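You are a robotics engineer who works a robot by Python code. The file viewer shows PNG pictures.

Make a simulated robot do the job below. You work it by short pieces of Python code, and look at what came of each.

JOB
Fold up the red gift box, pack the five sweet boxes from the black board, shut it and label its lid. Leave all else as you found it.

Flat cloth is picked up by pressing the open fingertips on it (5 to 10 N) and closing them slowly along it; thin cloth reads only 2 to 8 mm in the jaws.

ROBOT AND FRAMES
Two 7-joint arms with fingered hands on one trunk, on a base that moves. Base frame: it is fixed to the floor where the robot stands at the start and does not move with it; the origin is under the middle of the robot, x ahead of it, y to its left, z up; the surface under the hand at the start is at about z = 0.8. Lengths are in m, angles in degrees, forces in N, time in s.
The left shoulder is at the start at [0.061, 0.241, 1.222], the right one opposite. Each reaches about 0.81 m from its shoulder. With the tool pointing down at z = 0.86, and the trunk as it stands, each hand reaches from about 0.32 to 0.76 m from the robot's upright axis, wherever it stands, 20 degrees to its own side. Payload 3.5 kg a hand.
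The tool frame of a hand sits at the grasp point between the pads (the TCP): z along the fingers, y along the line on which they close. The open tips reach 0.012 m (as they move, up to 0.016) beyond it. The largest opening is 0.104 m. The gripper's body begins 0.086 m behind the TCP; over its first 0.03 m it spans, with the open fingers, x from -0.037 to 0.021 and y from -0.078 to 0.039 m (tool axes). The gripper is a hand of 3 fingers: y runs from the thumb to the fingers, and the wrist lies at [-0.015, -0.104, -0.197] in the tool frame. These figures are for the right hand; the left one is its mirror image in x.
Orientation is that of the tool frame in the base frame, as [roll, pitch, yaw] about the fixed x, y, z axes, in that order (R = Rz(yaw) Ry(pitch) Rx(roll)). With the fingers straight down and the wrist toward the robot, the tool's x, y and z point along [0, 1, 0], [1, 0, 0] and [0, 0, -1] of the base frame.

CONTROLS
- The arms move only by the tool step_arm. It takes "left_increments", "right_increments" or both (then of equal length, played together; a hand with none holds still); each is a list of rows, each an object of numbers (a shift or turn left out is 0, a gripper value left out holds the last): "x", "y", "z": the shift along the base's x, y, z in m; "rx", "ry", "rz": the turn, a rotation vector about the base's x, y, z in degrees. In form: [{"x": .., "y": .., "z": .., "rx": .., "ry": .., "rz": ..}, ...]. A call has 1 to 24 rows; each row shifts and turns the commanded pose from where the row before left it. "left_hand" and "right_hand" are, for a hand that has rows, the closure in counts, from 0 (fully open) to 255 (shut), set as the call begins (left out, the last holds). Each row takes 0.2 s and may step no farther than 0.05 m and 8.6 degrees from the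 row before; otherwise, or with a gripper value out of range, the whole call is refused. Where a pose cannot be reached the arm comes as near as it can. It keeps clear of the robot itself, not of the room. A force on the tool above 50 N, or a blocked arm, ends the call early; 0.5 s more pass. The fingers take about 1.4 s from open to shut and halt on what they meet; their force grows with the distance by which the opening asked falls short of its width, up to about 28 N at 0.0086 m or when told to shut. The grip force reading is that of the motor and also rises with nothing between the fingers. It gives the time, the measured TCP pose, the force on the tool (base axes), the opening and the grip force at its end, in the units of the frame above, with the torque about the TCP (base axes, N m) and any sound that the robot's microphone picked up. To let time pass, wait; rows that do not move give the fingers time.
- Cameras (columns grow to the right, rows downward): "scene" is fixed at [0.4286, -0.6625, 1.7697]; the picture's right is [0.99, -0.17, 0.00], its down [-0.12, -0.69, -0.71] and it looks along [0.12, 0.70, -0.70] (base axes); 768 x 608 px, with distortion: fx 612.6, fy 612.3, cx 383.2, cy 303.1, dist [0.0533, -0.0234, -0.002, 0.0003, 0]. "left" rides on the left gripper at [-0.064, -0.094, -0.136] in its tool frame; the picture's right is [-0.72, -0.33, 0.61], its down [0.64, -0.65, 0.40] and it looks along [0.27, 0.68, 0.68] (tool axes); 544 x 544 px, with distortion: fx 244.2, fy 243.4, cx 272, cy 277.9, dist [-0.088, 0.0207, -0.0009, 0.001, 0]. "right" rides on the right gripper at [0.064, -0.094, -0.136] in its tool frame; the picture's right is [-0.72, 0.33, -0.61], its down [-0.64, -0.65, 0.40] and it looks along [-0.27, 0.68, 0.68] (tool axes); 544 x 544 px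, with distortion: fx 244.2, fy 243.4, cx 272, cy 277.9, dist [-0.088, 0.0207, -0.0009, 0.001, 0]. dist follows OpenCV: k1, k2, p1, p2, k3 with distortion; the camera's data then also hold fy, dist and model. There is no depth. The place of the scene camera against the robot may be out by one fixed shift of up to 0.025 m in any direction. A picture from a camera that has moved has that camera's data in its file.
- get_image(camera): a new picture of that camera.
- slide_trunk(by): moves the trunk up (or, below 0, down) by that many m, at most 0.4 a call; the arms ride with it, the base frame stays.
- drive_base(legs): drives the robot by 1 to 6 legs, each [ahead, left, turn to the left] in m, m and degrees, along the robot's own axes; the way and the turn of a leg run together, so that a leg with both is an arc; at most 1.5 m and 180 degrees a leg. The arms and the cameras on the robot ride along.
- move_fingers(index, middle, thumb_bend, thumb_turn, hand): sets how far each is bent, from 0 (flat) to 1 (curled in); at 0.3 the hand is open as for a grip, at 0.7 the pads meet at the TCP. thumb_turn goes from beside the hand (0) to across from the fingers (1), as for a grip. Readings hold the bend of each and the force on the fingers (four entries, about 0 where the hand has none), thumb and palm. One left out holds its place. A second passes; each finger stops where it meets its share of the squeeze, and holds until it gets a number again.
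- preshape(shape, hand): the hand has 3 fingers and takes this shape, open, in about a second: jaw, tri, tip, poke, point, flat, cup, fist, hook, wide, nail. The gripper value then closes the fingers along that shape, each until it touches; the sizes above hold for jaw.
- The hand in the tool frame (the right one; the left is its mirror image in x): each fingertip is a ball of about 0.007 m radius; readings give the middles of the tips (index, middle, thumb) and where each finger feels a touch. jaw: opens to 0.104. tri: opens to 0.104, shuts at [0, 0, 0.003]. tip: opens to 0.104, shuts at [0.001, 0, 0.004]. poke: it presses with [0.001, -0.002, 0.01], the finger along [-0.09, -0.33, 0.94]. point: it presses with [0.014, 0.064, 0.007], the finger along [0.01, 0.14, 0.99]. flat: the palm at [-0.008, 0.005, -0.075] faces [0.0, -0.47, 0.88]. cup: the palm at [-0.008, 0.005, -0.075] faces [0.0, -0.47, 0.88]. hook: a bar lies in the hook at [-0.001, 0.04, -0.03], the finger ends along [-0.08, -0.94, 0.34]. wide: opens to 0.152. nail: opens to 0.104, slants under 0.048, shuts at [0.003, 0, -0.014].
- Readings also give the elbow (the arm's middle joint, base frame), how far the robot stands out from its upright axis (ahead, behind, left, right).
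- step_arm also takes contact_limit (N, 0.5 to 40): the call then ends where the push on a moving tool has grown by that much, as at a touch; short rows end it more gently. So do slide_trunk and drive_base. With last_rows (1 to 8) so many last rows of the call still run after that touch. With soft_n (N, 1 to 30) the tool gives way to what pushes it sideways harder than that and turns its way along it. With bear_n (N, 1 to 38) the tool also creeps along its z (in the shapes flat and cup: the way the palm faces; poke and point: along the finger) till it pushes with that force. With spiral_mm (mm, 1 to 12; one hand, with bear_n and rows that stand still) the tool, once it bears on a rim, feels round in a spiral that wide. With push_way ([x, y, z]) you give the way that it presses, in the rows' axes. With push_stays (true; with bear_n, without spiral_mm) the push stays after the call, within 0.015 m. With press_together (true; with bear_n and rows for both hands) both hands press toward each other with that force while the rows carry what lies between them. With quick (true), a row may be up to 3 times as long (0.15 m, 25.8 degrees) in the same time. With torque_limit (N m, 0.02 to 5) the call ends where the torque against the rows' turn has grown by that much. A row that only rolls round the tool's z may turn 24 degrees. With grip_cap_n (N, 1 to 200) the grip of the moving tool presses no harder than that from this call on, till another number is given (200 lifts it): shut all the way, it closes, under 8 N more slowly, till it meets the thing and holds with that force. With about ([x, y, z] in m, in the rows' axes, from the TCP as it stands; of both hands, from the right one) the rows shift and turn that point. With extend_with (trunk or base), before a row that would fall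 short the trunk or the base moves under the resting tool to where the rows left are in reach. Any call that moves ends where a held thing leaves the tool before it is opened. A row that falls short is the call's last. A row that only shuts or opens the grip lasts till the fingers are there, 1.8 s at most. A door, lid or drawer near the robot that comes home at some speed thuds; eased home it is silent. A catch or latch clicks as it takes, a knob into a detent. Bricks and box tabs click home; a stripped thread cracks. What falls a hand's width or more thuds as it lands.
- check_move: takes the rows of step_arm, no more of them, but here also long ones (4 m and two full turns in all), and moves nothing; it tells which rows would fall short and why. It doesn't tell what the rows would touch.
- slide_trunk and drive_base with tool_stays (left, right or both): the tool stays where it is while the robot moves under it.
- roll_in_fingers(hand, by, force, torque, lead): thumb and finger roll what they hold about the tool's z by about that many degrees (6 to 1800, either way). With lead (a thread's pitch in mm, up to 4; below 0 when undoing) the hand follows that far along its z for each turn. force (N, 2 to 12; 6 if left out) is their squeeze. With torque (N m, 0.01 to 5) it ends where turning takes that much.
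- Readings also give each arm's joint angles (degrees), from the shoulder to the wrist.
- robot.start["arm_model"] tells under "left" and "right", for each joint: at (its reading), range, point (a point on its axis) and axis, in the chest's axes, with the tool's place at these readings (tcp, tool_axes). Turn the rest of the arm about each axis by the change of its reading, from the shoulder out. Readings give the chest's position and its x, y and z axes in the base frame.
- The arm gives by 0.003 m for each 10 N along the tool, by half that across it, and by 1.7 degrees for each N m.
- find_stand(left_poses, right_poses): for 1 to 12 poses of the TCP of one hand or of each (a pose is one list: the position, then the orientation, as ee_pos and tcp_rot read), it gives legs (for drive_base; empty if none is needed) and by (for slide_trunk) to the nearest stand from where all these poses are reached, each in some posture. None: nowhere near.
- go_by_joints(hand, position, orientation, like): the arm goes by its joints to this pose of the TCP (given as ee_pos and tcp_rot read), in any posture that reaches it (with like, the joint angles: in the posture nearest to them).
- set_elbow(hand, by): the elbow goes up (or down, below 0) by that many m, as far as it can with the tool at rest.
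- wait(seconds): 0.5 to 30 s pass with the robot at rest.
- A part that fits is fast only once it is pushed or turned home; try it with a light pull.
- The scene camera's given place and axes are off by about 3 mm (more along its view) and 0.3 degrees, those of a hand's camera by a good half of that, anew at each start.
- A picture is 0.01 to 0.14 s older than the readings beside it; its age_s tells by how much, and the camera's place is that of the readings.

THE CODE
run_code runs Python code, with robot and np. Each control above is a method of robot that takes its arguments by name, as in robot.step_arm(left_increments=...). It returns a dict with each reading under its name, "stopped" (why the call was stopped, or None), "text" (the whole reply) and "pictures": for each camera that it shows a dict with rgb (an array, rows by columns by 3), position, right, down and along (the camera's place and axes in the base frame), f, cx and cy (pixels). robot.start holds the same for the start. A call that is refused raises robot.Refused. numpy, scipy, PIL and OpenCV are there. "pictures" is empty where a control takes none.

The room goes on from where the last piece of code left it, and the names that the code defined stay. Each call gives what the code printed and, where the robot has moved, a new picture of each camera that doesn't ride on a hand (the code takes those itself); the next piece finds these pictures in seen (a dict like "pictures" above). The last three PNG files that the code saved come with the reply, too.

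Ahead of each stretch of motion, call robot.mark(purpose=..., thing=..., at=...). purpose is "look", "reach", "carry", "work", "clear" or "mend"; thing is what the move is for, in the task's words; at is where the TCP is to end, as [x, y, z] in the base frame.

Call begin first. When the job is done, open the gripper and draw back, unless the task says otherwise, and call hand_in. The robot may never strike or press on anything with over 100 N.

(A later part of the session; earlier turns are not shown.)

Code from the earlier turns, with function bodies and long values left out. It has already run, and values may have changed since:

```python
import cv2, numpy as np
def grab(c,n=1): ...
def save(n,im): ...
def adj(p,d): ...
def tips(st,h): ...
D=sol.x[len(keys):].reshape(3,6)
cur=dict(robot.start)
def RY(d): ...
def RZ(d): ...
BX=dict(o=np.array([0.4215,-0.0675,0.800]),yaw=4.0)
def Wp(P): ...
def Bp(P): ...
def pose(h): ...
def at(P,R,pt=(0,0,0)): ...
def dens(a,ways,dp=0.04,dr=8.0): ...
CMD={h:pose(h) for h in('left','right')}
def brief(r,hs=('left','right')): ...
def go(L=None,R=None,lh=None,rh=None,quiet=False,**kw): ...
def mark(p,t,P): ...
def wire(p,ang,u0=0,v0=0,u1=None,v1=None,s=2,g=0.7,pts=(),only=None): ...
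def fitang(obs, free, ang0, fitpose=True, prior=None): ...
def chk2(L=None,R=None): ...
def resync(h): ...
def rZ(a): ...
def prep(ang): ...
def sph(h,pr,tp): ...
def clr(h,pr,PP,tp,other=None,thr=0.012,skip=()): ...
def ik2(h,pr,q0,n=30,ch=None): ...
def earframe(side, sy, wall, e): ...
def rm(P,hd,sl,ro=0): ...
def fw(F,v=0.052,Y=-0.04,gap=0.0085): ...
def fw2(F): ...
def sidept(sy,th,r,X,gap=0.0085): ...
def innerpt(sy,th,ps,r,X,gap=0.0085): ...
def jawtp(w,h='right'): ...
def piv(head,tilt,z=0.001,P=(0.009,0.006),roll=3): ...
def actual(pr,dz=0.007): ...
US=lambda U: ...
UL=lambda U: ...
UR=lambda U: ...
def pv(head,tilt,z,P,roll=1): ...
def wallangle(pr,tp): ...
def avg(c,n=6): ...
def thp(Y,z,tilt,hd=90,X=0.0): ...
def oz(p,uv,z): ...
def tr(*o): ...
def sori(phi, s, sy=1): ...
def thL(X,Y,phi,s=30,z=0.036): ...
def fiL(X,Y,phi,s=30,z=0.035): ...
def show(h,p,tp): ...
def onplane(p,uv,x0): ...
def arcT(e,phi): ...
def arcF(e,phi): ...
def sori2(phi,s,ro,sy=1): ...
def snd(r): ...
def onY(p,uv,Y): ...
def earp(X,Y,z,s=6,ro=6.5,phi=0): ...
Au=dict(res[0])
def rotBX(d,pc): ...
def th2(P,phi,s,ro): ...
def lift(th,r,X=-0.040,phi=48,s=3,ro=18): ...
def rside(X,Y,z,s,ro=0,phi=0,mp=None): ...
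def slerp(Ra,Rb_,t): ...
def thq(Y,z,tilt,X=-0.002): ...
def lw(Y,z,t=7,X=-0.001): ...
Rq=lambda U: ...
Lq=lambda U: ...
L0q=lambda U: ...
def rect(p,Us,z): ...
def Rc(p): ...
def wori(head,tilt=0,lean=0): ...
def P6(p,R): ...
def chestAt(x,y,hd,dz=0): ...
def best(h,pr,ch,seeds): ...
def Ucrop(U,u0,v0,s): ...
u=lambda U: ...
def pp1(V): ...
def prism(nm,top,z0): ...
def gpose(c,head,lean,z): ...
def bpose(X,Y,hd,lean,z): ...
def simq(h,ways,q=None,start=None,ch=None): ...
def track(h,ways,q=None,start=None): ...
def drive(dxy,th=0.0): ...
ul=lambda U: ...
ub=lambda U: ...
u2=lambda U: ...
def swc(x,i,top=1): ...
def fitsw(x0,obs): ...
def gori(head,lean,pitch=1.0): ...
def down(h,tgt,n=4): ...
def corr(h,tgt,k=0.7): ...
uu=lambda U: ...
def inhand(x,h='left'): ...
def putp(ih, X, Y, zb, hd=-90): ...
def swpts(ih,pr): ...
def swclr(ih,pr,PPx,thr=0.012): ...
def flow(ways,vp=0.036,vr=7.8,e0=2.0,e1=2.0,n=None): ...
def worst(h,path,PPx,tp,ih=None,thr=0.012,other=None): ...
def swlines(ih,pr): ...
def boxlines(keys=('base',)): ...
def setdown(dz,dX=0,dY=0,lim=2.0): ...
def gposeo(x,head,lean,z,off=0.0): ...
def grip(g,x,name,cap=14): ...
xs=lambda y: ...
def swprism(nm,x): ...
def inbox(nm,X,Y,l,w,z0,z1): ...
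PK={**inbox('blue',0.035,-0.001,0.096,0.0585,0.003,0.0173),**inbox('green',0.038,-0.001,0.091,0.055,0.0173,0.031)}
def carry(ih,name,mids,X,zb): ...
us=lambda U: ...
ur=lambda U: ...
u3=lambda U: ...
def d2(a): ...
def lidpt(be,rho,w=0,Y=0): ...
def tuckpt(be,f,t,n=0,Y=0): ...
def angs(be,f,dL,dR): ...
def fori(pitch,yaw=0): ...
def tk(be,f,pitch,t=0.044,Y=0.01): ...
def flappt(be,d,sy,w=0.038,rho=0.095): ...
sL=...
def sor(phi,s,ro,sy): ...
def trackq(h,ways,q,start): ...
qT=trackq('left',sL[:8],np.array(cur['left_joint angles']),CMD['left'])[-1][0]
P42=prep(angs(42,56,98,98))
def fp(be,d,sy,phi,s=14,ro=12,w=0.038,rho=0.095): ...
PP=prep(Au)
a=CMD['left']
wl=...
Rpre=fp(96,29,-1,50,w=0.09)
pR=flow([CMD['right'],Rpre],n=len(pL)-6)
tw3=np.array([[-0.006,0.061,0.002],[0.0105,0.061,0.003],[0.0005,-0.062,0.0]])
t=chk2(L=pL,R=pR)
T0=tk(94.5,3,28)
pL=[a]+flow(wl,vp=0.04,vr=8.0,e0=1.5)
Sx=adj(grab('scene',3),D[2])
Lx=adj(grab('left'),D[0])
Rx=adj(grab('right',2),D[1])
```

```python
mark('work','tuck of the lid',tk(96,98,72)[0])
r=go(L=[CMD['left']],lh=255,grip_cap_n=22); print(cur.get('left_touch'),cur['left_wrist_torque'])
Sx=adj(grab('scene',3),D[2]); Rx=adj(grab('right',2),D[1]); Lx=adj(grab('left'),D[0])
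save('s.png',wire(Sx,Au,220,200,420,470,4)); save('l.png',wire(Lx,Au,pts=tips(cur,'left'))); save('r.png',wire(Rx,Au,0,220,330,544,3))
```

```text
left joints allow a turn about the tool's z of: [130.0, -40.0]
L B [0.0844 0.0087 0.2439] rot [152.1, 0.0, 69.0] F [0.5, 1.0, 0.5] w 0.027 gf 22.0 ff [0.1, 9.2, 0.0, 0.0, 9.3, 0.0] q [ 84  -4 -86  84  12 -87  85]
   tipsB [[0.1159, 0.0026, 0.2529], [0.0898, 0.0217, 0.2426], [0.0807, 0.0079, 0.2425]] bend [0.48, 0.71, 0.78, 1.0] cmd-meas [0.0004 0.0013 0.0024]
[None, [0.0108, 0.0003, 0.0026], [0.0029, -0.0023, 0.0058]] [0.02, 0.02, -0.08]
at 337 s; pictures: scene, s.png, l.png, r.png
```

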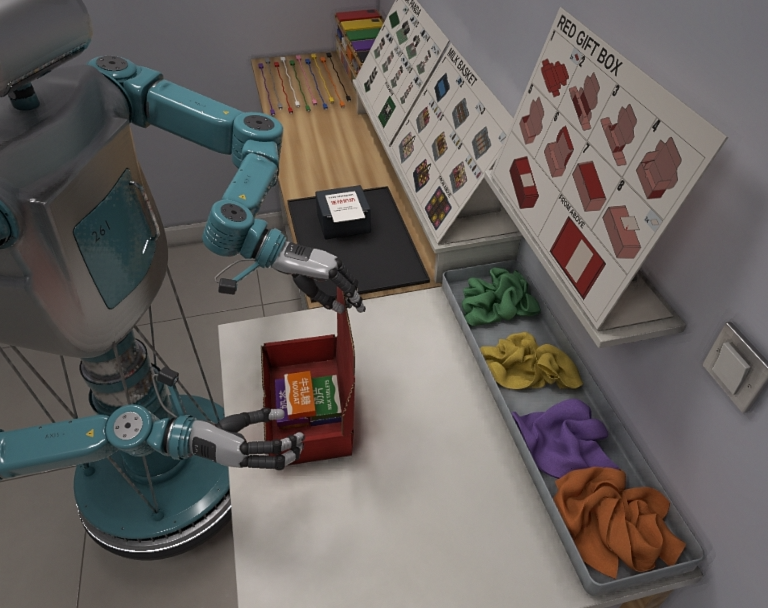

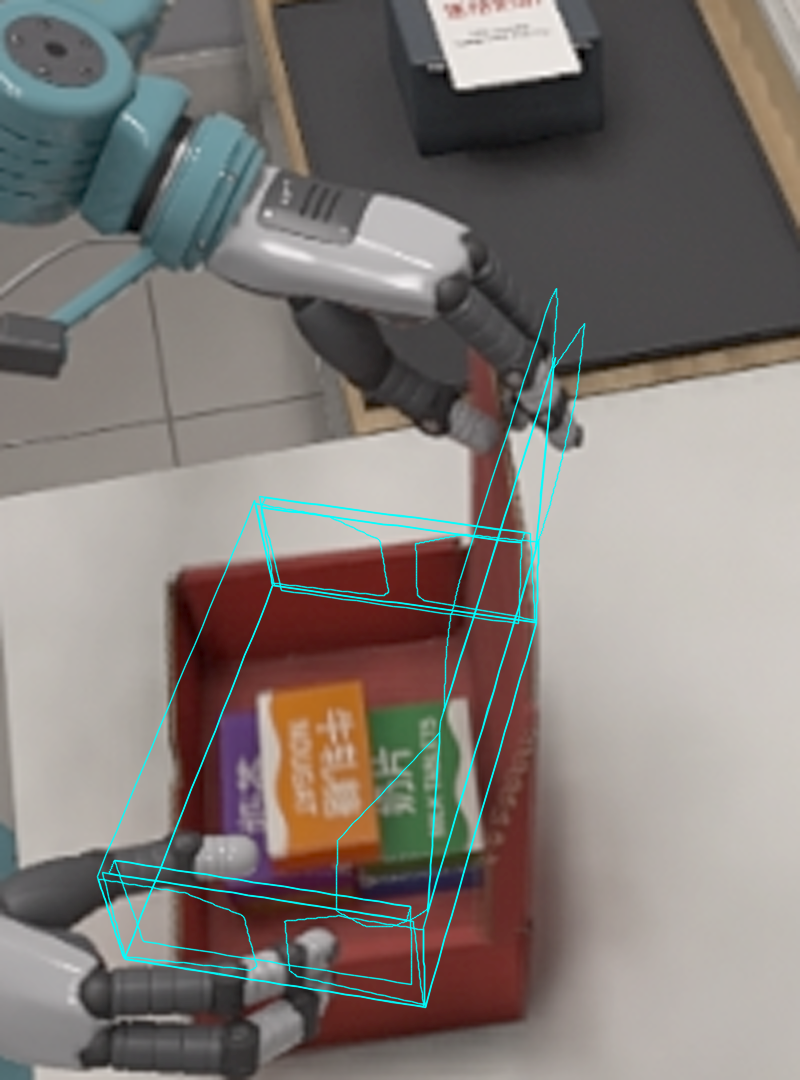

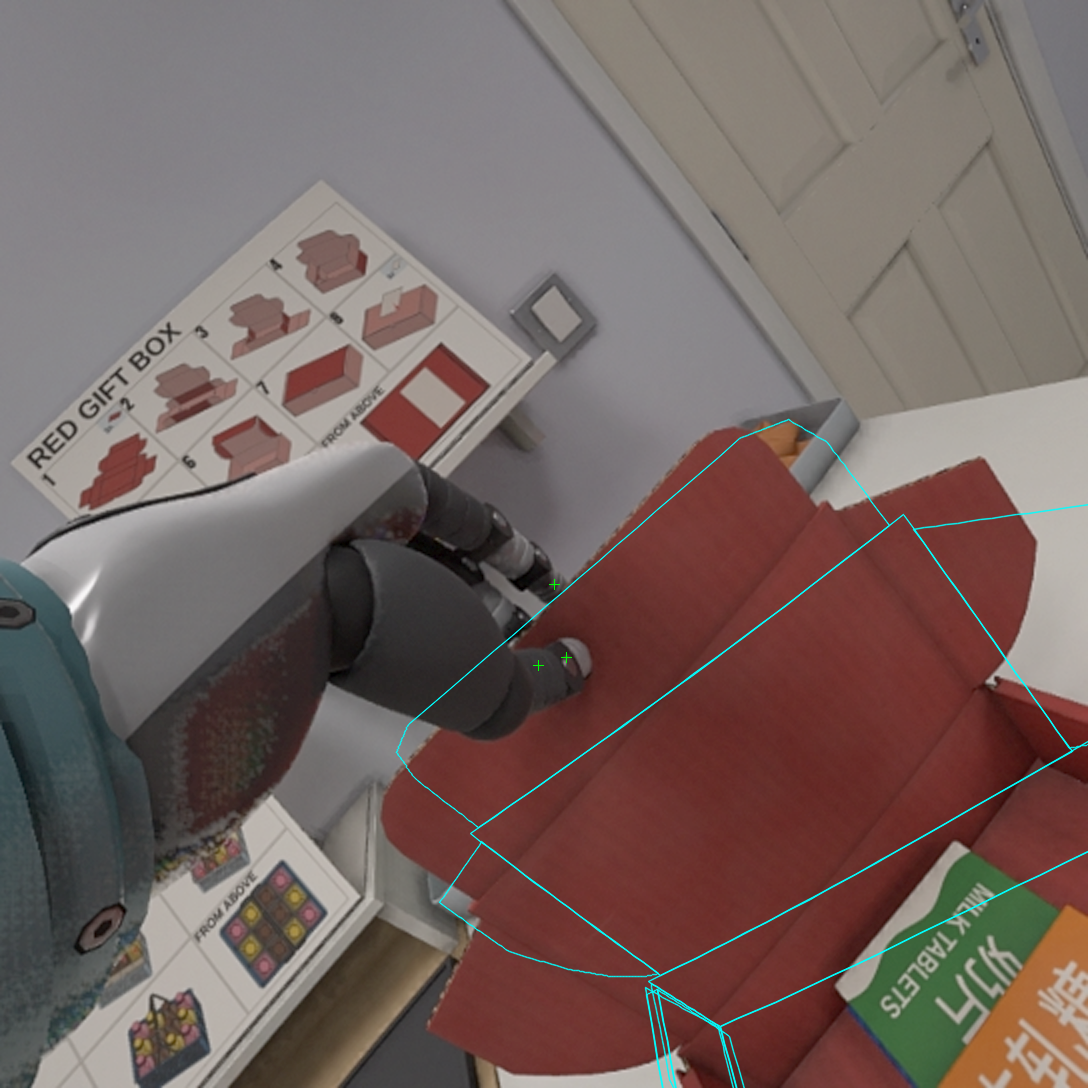

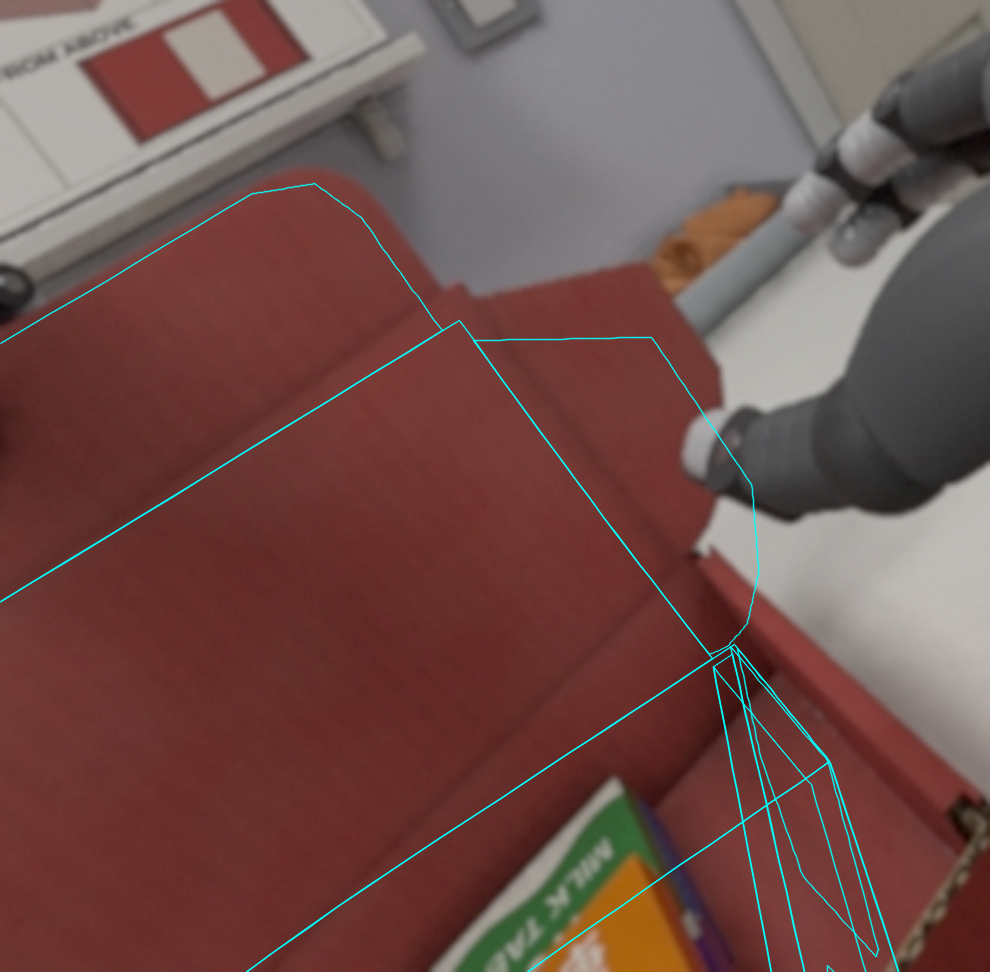

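```python
u4=lambda U:Ucrop(U,220,200,4); u2=lambda U:Ucrop(U,0,0,2); ur3=lambda U:Ucrop(U,0,220,3)
pc=Wp([0.088,0.015,0]); rotBX(19,pc)
obs=[(Sx,'base',1,u4((524,1018))),(Sx,'F',1,u4((170,578))),(Lx,'lid',2,u2((826,503))),(Lx,'lid',1,u2((472,912))),(Lx,'dR',5,u2((982,458))),(Lx,'dL',5,u2((428,1027))),(Rx,'lid',2,ur3((462,284))),(Rx,'dR',5,ur3((647,263))),(Lx,'B',2,u2((990,683))),(Rx,'B',2,ur3((697,555)))]
a_,o_,y_=fitang(obs,['lid','dR','dL'],Au,True)
BX['o']=o_;BX['yaw']=y_; Au.update(a_)
save('s.png',wire(Sx,Au,220,200,420,470,4)); save('l.png',wire(Lx,Au,pts=tips(cur,'left'))); save('r.png',wire(Rx,Au,0,220,330,544,3))
brief(cur); print(cur['left_fingertips'])
```

```text
{'B': 87.0, 'lid': -0.8, 'BeL': 90.0, 'BeR': 92.0, 'dR': 25.0, 'dL': -5.5, 'tuck': 1.0, 'F': 88.0, 'FeR': 92.0, 'FeL': 90.0, 'oR': 90.0, 'iR': 180.0, 'oL': 90.0, 'iL': 180.0} [0.4069 0.0512 0.8005] -0.34 res [0.5 0.8 2.7 2.2 2.6 0.2 2.3 1.7 2.2 2. ]
left joints allow a turn about the tool's z of: [130.0, -40.0]
L B [0.0829 0.0087 0.2439] rot [152.1, 0.0, 69.0] F [0.5, 1.0, 0.5] w 0.027 gf 22.0 ff [0.1, 9.2, 0.0, 0.0, 9.3, 0.0] q [ 84  -4 -86  84  12 -87  85]
   tipsB [[0.1104, -0.0079, 0.2529], [0.0925, 0.0191, 0.2426], [0.0792, 0.0092, 0.2425]] bend [0.48, 0.71, 0.78, 1.0] cmd-meas [0.0004 0.0013 0.0024]
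R B [-0.027  -0.1581  0.1669] rot [140.8, -71.8, 60.6] F [0.2, 0.0, 0.1] w 0.055 gf 0.0 ff [0.0, 0.0, 0.0, 0.1, 0.0, 0.0] q [ -4  41  -8 113 -31 -19 141]
   tipsB [[-0.009, -0.1862, 0.1789], [-0.0115, -0.191, 0.1623], [-0.0383, -0.1249, 0.1591]] bend [0.48, 0.49, 0.49, 1.0] cmd-meas [-0.0008 -0.0016 -0.0001]
[[-0.0058, 0.0321, 0.0068], [0.0131, 0.0041, 0.0036], [-0.0008, -0.0039, -0.0005]]
at 337 s; pictures: s.png, l.png, r.png
```

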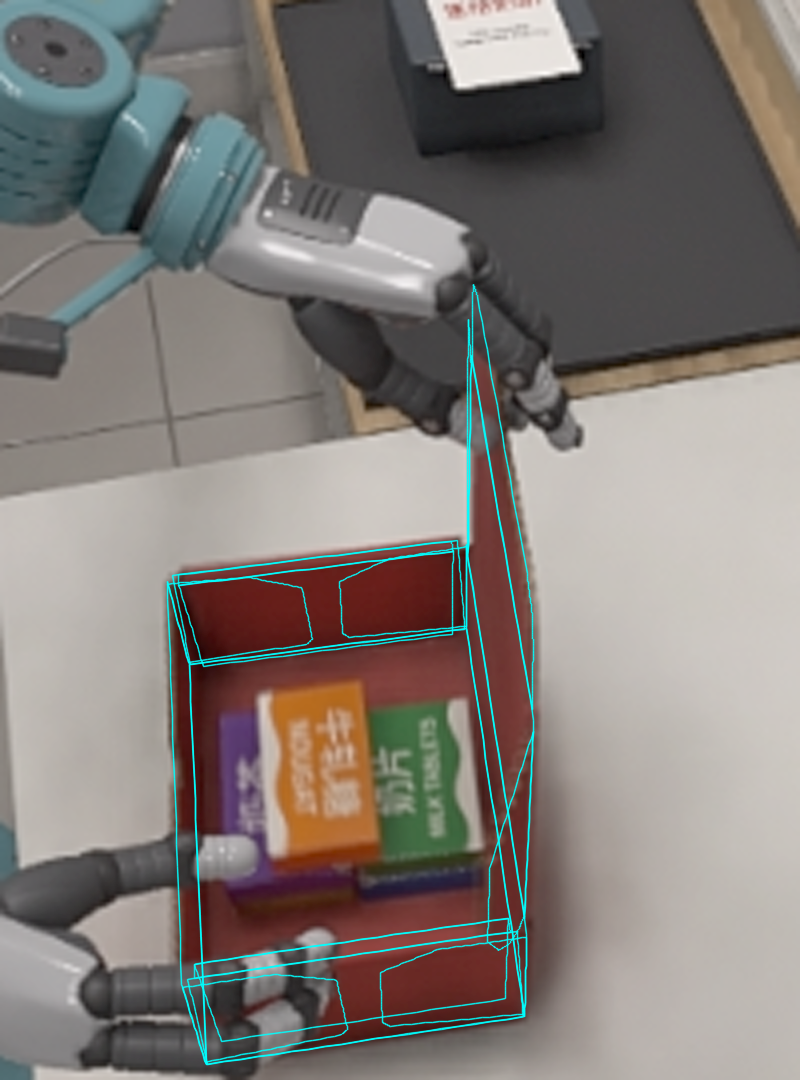

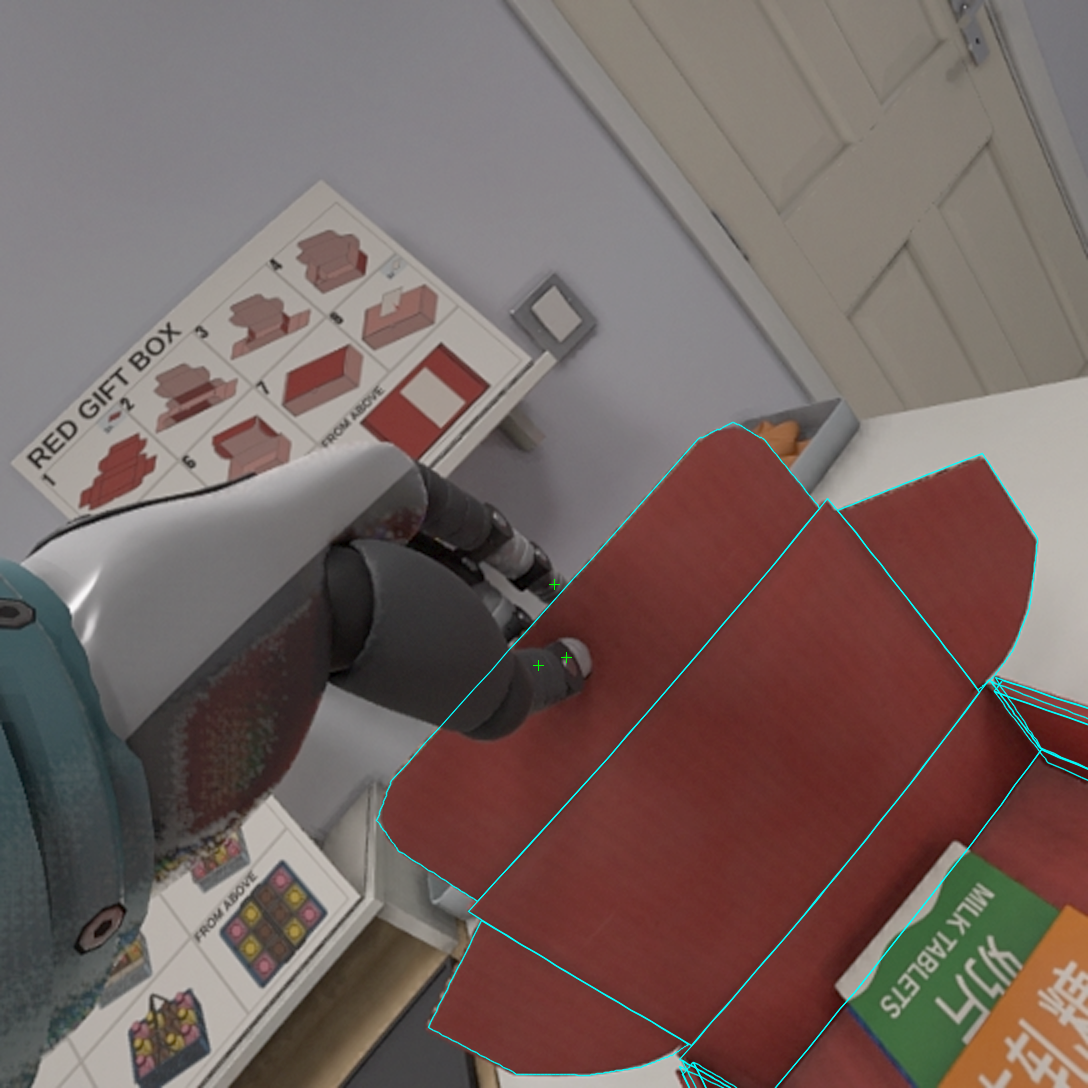

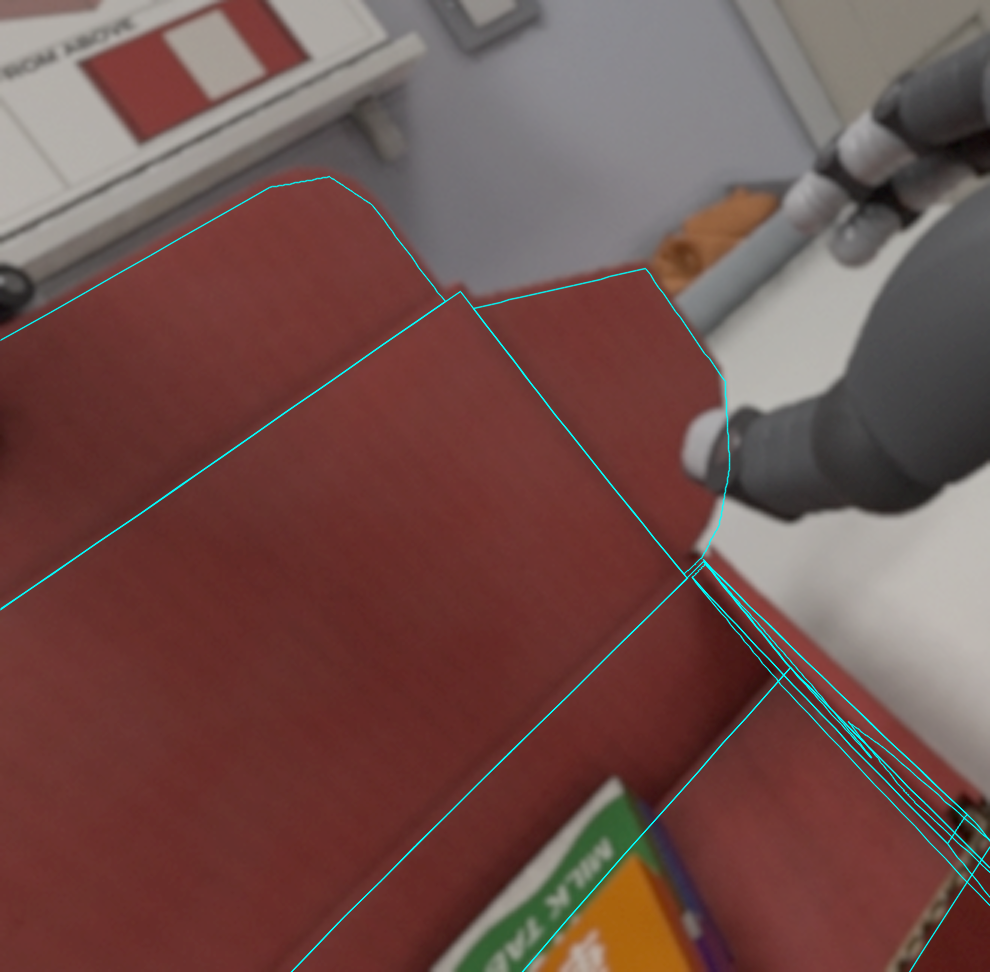

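```python
mark('mend','tuck of the lid',CMD['left'][0])
r=go(L=[CMD['left']],lh=255,grip_cap_n=200); print(cur.get('left_touch'),cur['left_wrist_torque'],cur['left_fingertips'])
def look(ang=None,rc=(0,220,330,544,3)):
    global Sx,Lx,Rx
    ang=ang or Au
    Sx=adj(grab('scene',3),D[2]); Rx=adj(grab('right',2),D[1]); Lx=adj(grab('left'),D[0])
    save('s.png',wire(Sx,ang,220,240,420,490,4)); save('l.png',wire(Lx,ang)); save('r.png',wire(Rx,ang,*rc))
look()
```

```text
left joints allow a turn about the tool's z of: [130.0, -40.0]
L B [0.0828 0.0088 0.2446] rot [152.1, 0.0, 68.9] F [-0.7, -0.2, -0.5] w 0.0004 gf 28.1 ff [5.4, 18.1, 0.0, 0.0, 23.6, 0.0] q [ 84  -4 -86  84  13 -87  85]
   tipsB [[0.0974, -0.0034, 0.2528], [0.0955, 0.0169, 0.2405], [0.0842, 0.0051, 0.2437]] bend [0.61, 0.68, 0.7, 1.0] cmd-meas [0.0005 0.0012 0.0017]
[[-0.0085, 0.0167, -0.0008], [0.0115, 0.0031, 0.0058], [0.0001, 0.0049, 0.0057]] [0.03, 0.04, -0.14] [[-0.0062, 0.0197, 0.0012], [0.0121, 0.006, 0.0078], [-0.0029, 0.0019, 0.002]]
at 338 s; pictures: scene, s.png, l.png, r.png
```

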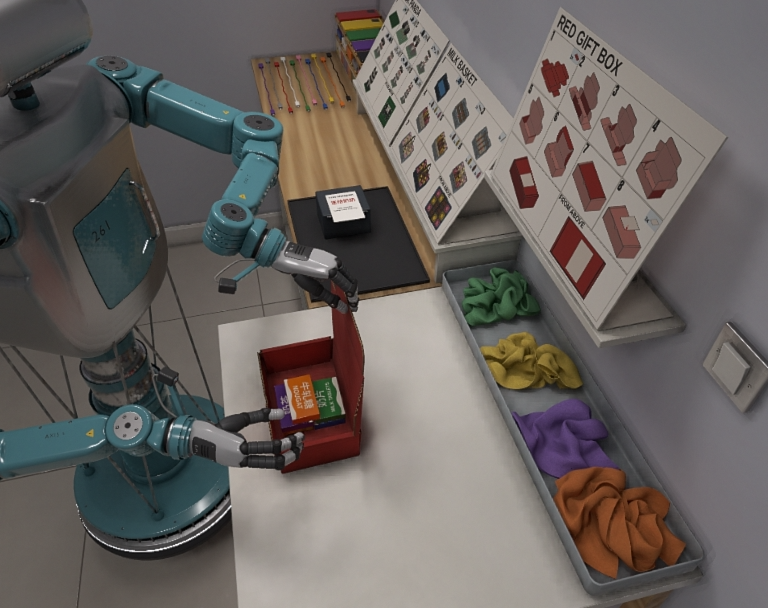

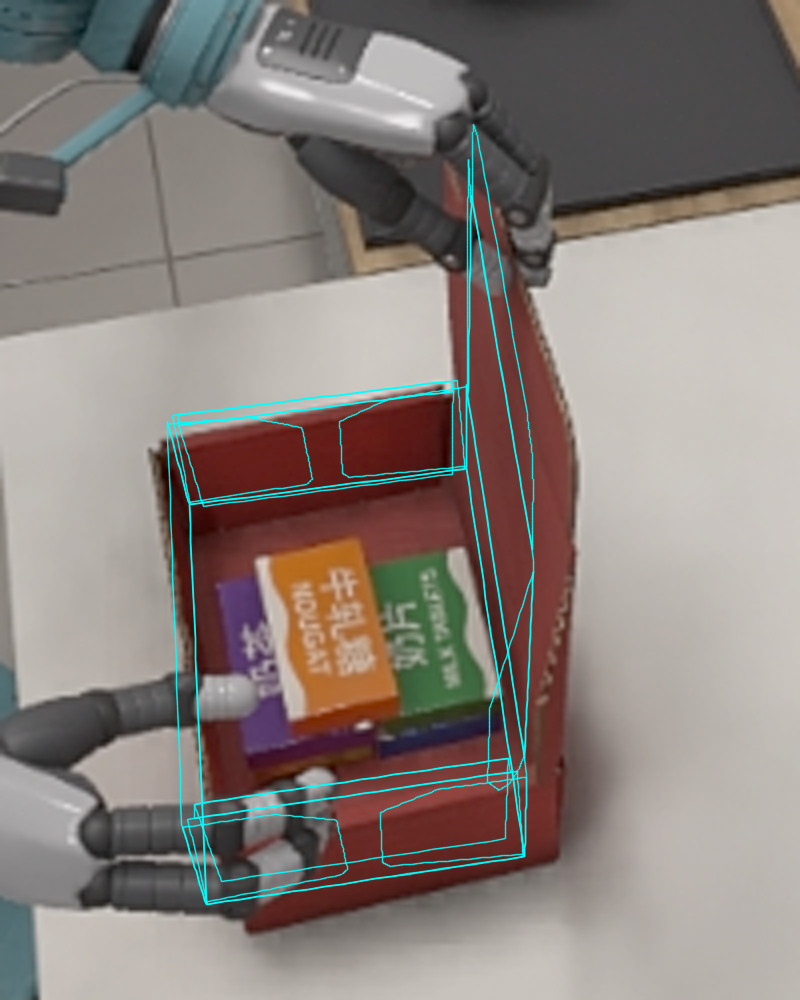

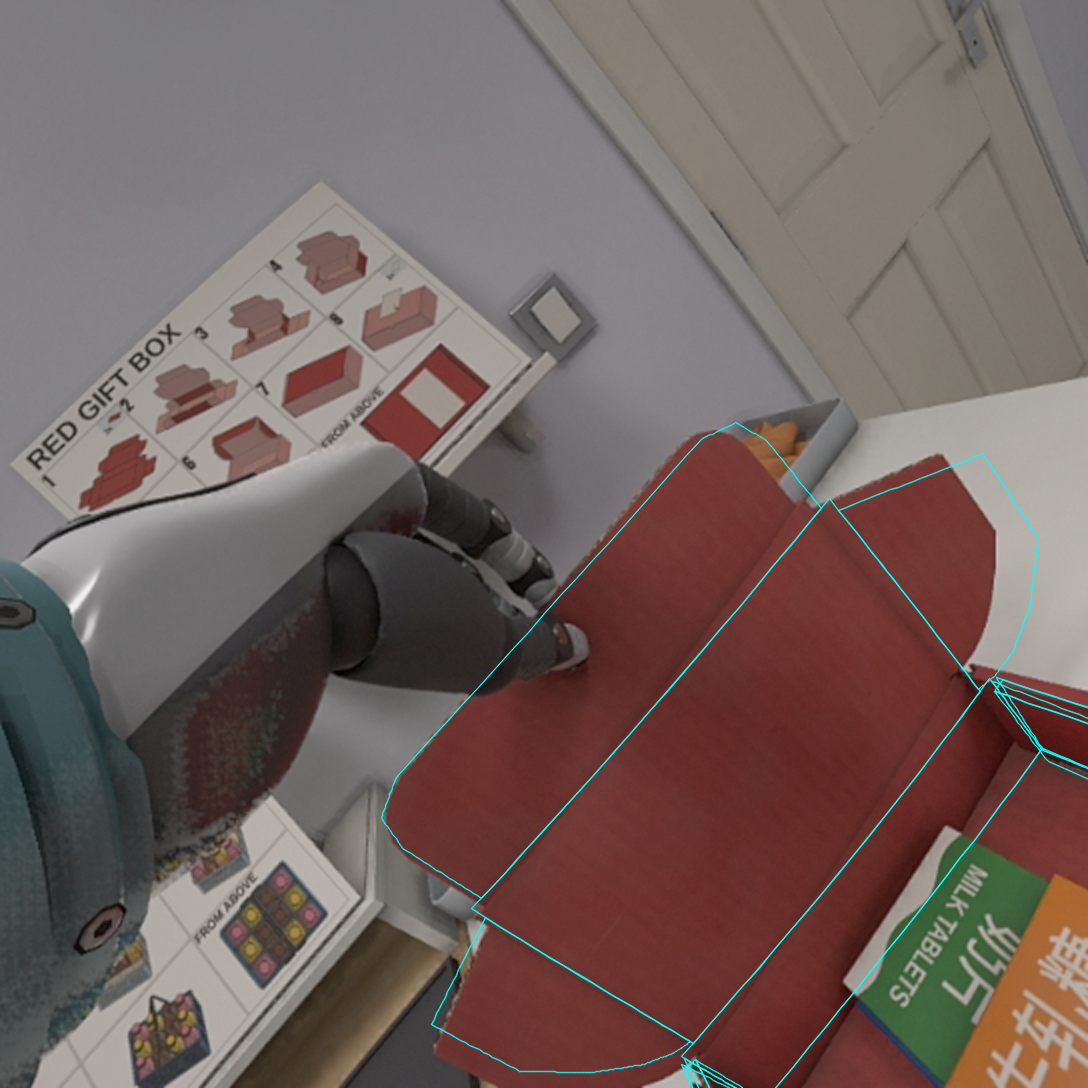

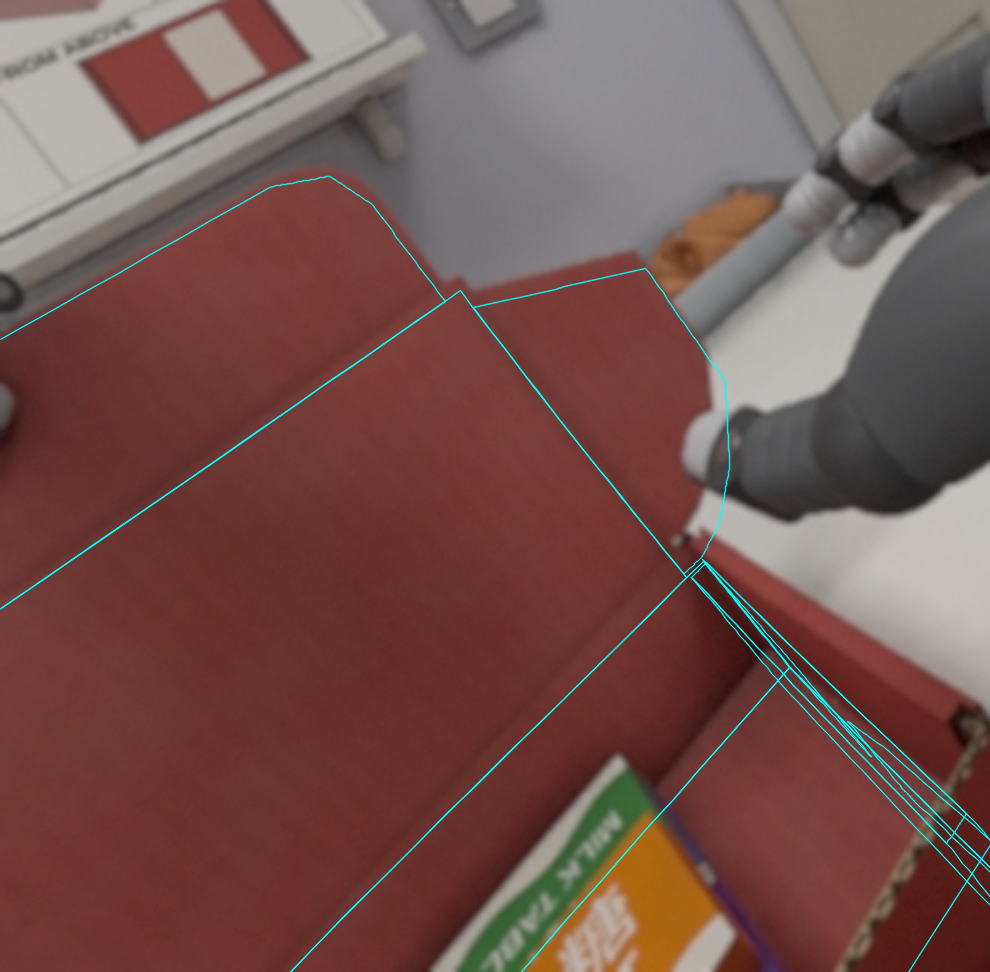

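```python
u4=lambda U:Ucrop(U,220,240,4)
rotBX(6,Wp([0.088,0.01,0]))
obs=[(Sx,'base',1,u4((559,857))),(Sx,'base',2,u4((249,934))),(Sx,'F',1,u4((151,446))),(Lx,'lid',2,u2((803,503))),(Lx,'dR',5,u2((941,455))),(Lx,'dL',5,u2((432,1052))),(Rx,'lid',2,ur3((460,277))),(Rx,'dR',5,ur3((635,252))),(Lx,'B',2,u2((967,669))),(Rx,'B',2,ur3((685,540)))]
a_,o_,y_=fitang(obs,['lid','dR','dL'],Au,True)
BX['o']=o_;BX['yaw']=y_; Au.update(a_)
resync('left'); p0,R0=CMD['left']; be0=180-87-Au['lid']
pin=np.array([0.0,0.0049,0.0057]); Pp=Bp(p0+R0@pin); cr=lidpt(be0,0.135); print(be0,Pp.round(4),cr.round(4))
t0=np.hypot(Pp[0]-cr[0],Pp[2]-cr[2]); f0=np.degrees(np.arctan2(Pp[2]-cr[2],Pp[0]-cr[0]))-(180-be0); print(t0,f0)
def RBY(d): return RZ(BX['yaw'])@RY(-d)@RZ(-BX['yaw'])
def tkp(be,f,dp,t=None): R=RBY(dp)@R0; return (Wp(tuckpt(be,f,t or t0,0,Pp[1]))-R@pin,R)
pL=[tkp(be0-0.3,f0+4,6),tkp(be0-0.6,f0+11,13,t0-0.001),tkp(be0-1,f0+19,19,t0-0.0015),tkp(be0-1,f0+28,24,t0-0.002),tkp(be0-1,f0+36,27,t0-0.002),tkp(be0-1,f0+42,29,t0-0.002)]
print(chk2(L=pL+[tkp(be0,55,33),tkp(be0,70,38),tkp(be0,85,42),tkp(be0,98,46)])[:300])
mark('work','tuck of the lid',tkp(be0,98,46)[0])
r=go(L=pL,contact_limit=25); print(cur.get('left_touch'),cur['left_wrist_torque'])
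look({**Au,'tuck':f0+42,'lid':Au['lid']+1})
```

```text
{'B': 87.0, 'lid': -1.1, 'BeL': 90.0, 'BeR': 92.0, 'dR': 26.8, 'dL': -6.1, 'tuck': 1.0, 'F': 88.0, 'FeR': 92.0, 'FeL': 90.0, 'oR': 90.0, 'iR': 180.0, 'oL': 90.0, 'iL': 180.0} [0.4103 0.0418 0.8005] 5.32 res [0.6 1.7 0.7 3.4 1.6 1.6 2.6 2.4 3.  1.8]
94.13460390071481 [0.0879 0.0084 0.2434] [0.0838 0.     0.1998]
0.0437834549388817 -1.2301306422715328
every row is in reach
left fingertips at the last pose, as now bent (base frame): [[0.449, 0.044, 1.01], [0.453, 0.065, 1.002], [0.444, 0.053, 0.995]]
left joints allow a turn about the tool's z of: [160.0, -30.0]
L B [0.0469 0.0117 0.2347] rot [125.6, -12.2, 71.9] F [-1.2, -1.3, 4.7] w 0.0005 gf 28.2 ff [9.3, 20.7, 0.0, 0.1, 29.4, 0.0] q [ 73 -10 -97  83 -23 -96  83]
   tipsB [[0.0584, -0.0019, 0.2499], [0.0586, 0.0188, 0.2385], [0.0489, 0.0076, 0.2348]] bend [0.58, 0.69, 0.7, 1.0] cmd-meas [ 0.0022  0.     -0.0024]
[[-0.0082, 0.0209, -0.0003], [0.0093, 0.0031, 0.0051], [0.0008, 0.0027, 0.008]] [0.04, 0.16, -0.01]
at 340 s; pictures: scene, s.png, l.png, r.png
```

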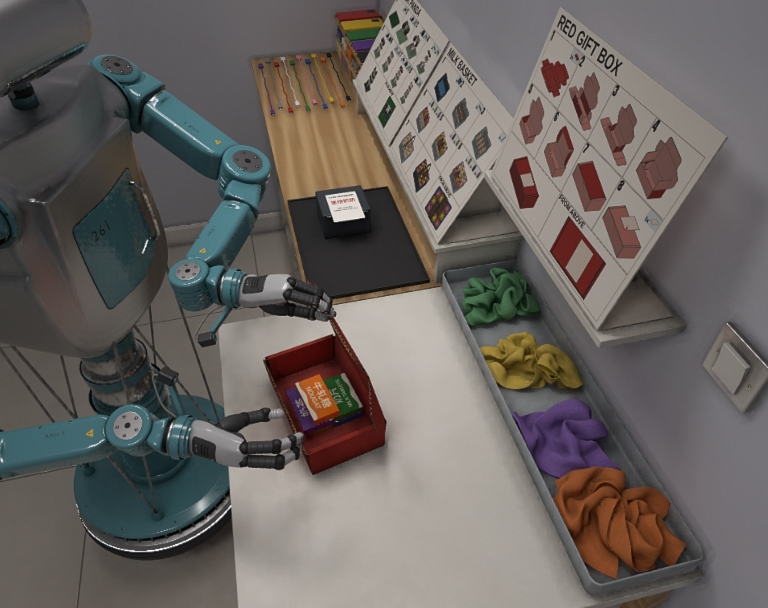

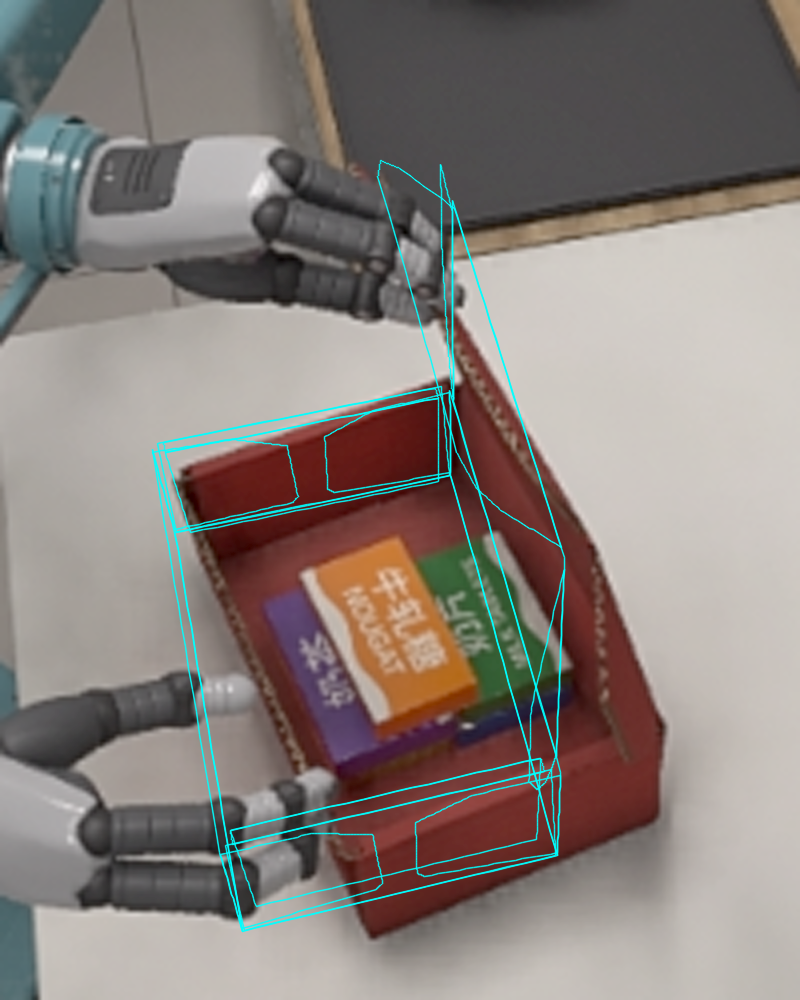

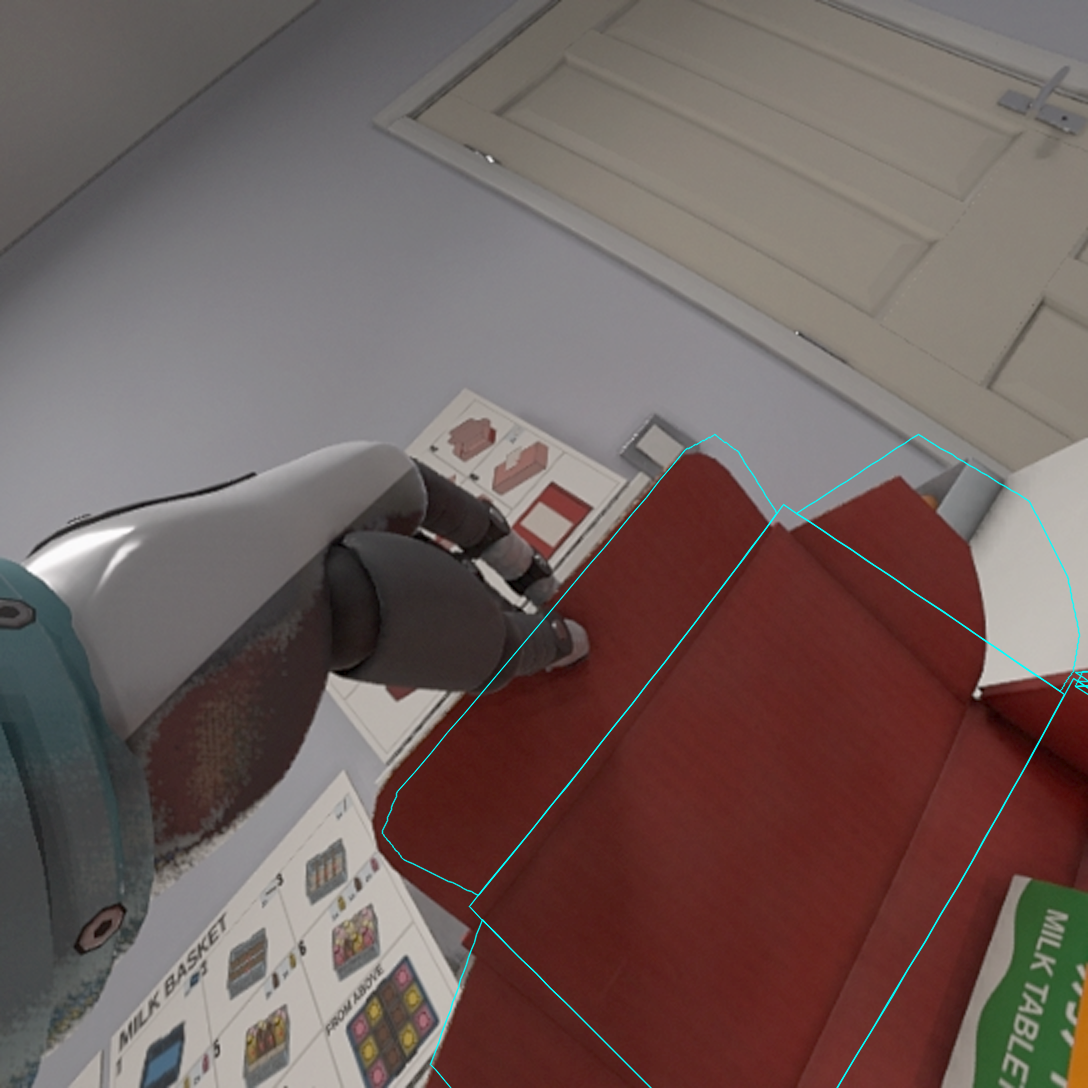

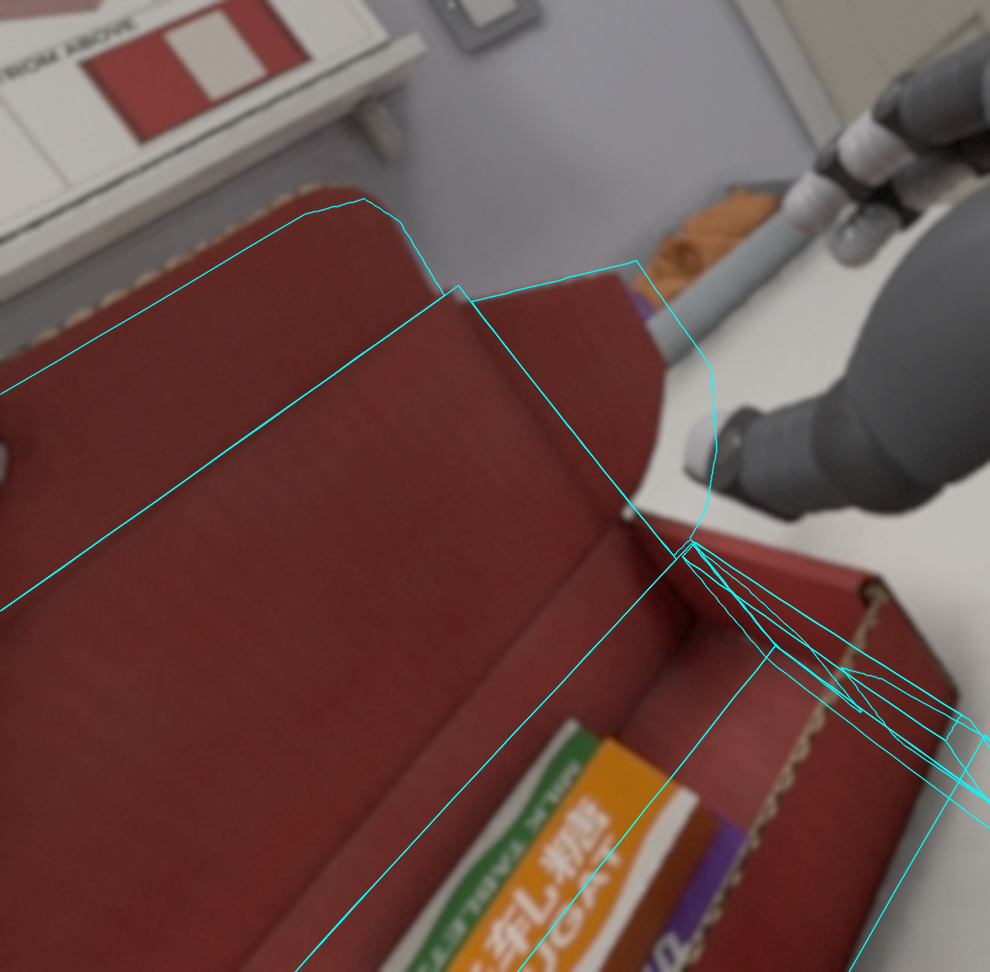

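```python
BX['o']=BX['o']+[0.03,0,0]; BX['yaw']=15
obs=[(Sx,'base',1,u4((660,815))),(Sx,'base',2,u4((372,938))),(Sx,'F',1,u4((178,477))),(Lx,'lid',2,u2((777,523))),(Lx,'lid',1,u2((461,942))),(Lx,'dR',5,u2((900,477))),(Rx,'dR',5,ur3((617,273))),(Lx,'B',2,u2((977,694))),(Rx,'B',2,ur3((628,513))),(Rx,'F',2,ur3((880,592))),(Rx,'base',2,ur3((958,692))),(Lx,'tuck',3,u2((375,815))),(Lx,'tuck',4,u2((668,465)))]
a_,o_,y_=fitang(obs[:-2],['lid','dR'],{**Au,'lid':12},True)
BX['o']=o_;BX['yaw']=y_; Au.update(a_)
be=180-87-Au['lid']; pr=pose('left'); Pp=Bp(pr[0]+pr[1]@pin); cr=lidpt(be,0.135)
t0=np.hypot(Pp[0]-cr[0],Pp[2]-cr[2]); f0=np.degrees(np.arctan2(Pp[2]-cr[2],Pp[0]-cr[0]))-(180-be); print(be,Pp.round(4),t0,f0)
Au['tuck']=f0; look(); brief(cur)
```

```text
{'B': 87.0, 'lid': 15.7, 'BeL': 90.0, 'BeR': 92.0, 'dR': 29.6, 'dL': -6.1, 'tuck': 1.0, 'F': 88.0, 'FeR': 92.0, 'FeL': 90.0, 'oR': 90.0, 'iR': 180.0, 'oL': 90.0, 'iL': 180.0} [0.4416 0.037  0.8005] 15.84 res [0.4 0.5 0.6 1.1 0.6 1.2 2.4 4.1 2.  0.6 4.7]
77.27519231859827 [0.0256 0.0118 0.2354] 0.04286886702181534 13.201384428815956
left joints allow a turn about the tool's z of: [160.0, -30.0]
L B [0.0194 0.0161 0.2347] rot [125.6, -12.2, 71.9] F [-1.2, -1.3, 4.7] w 0.0005 gf 28.2 ff [9.3, 20.7, 0.0, 0.1, 29.4, 0.0] q [ 73 -10 -97  83 -23 -96  83]
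   tipsB [[0.0283, 0.0007, 0.2499], [0.0322, 0.021, 0.2385], [0.0207, 0.0118, 0.2348]] bend [0.58, 0.69, 0.7, 1.0] cmd-meas [ 0.0022  0.     -0.0024]
R B [-0.1006 -0.12    0.1673] rot [140.8, -71.8, 60.6] F [-0.2, 0.3, 0.2] w 0.055 gf 0.1 ff [0.0, 0.0, 0.0, 0.0, 0.1, 0.0] q [ -4  41  -8 113 -31 -19 141]
   tipsB [[-0.0911, -0.1519, 0.1793], [-0.0949, -0.1559, 0.1627], [-0.1022, -0.085, 0.1595]] bend [0.48, 0.49, 0.49, 1.0] cmd-meas [ 0.0006 -0.0024 -0.0005]
at 340 s; pictures: s.png, l.png, r.png
```

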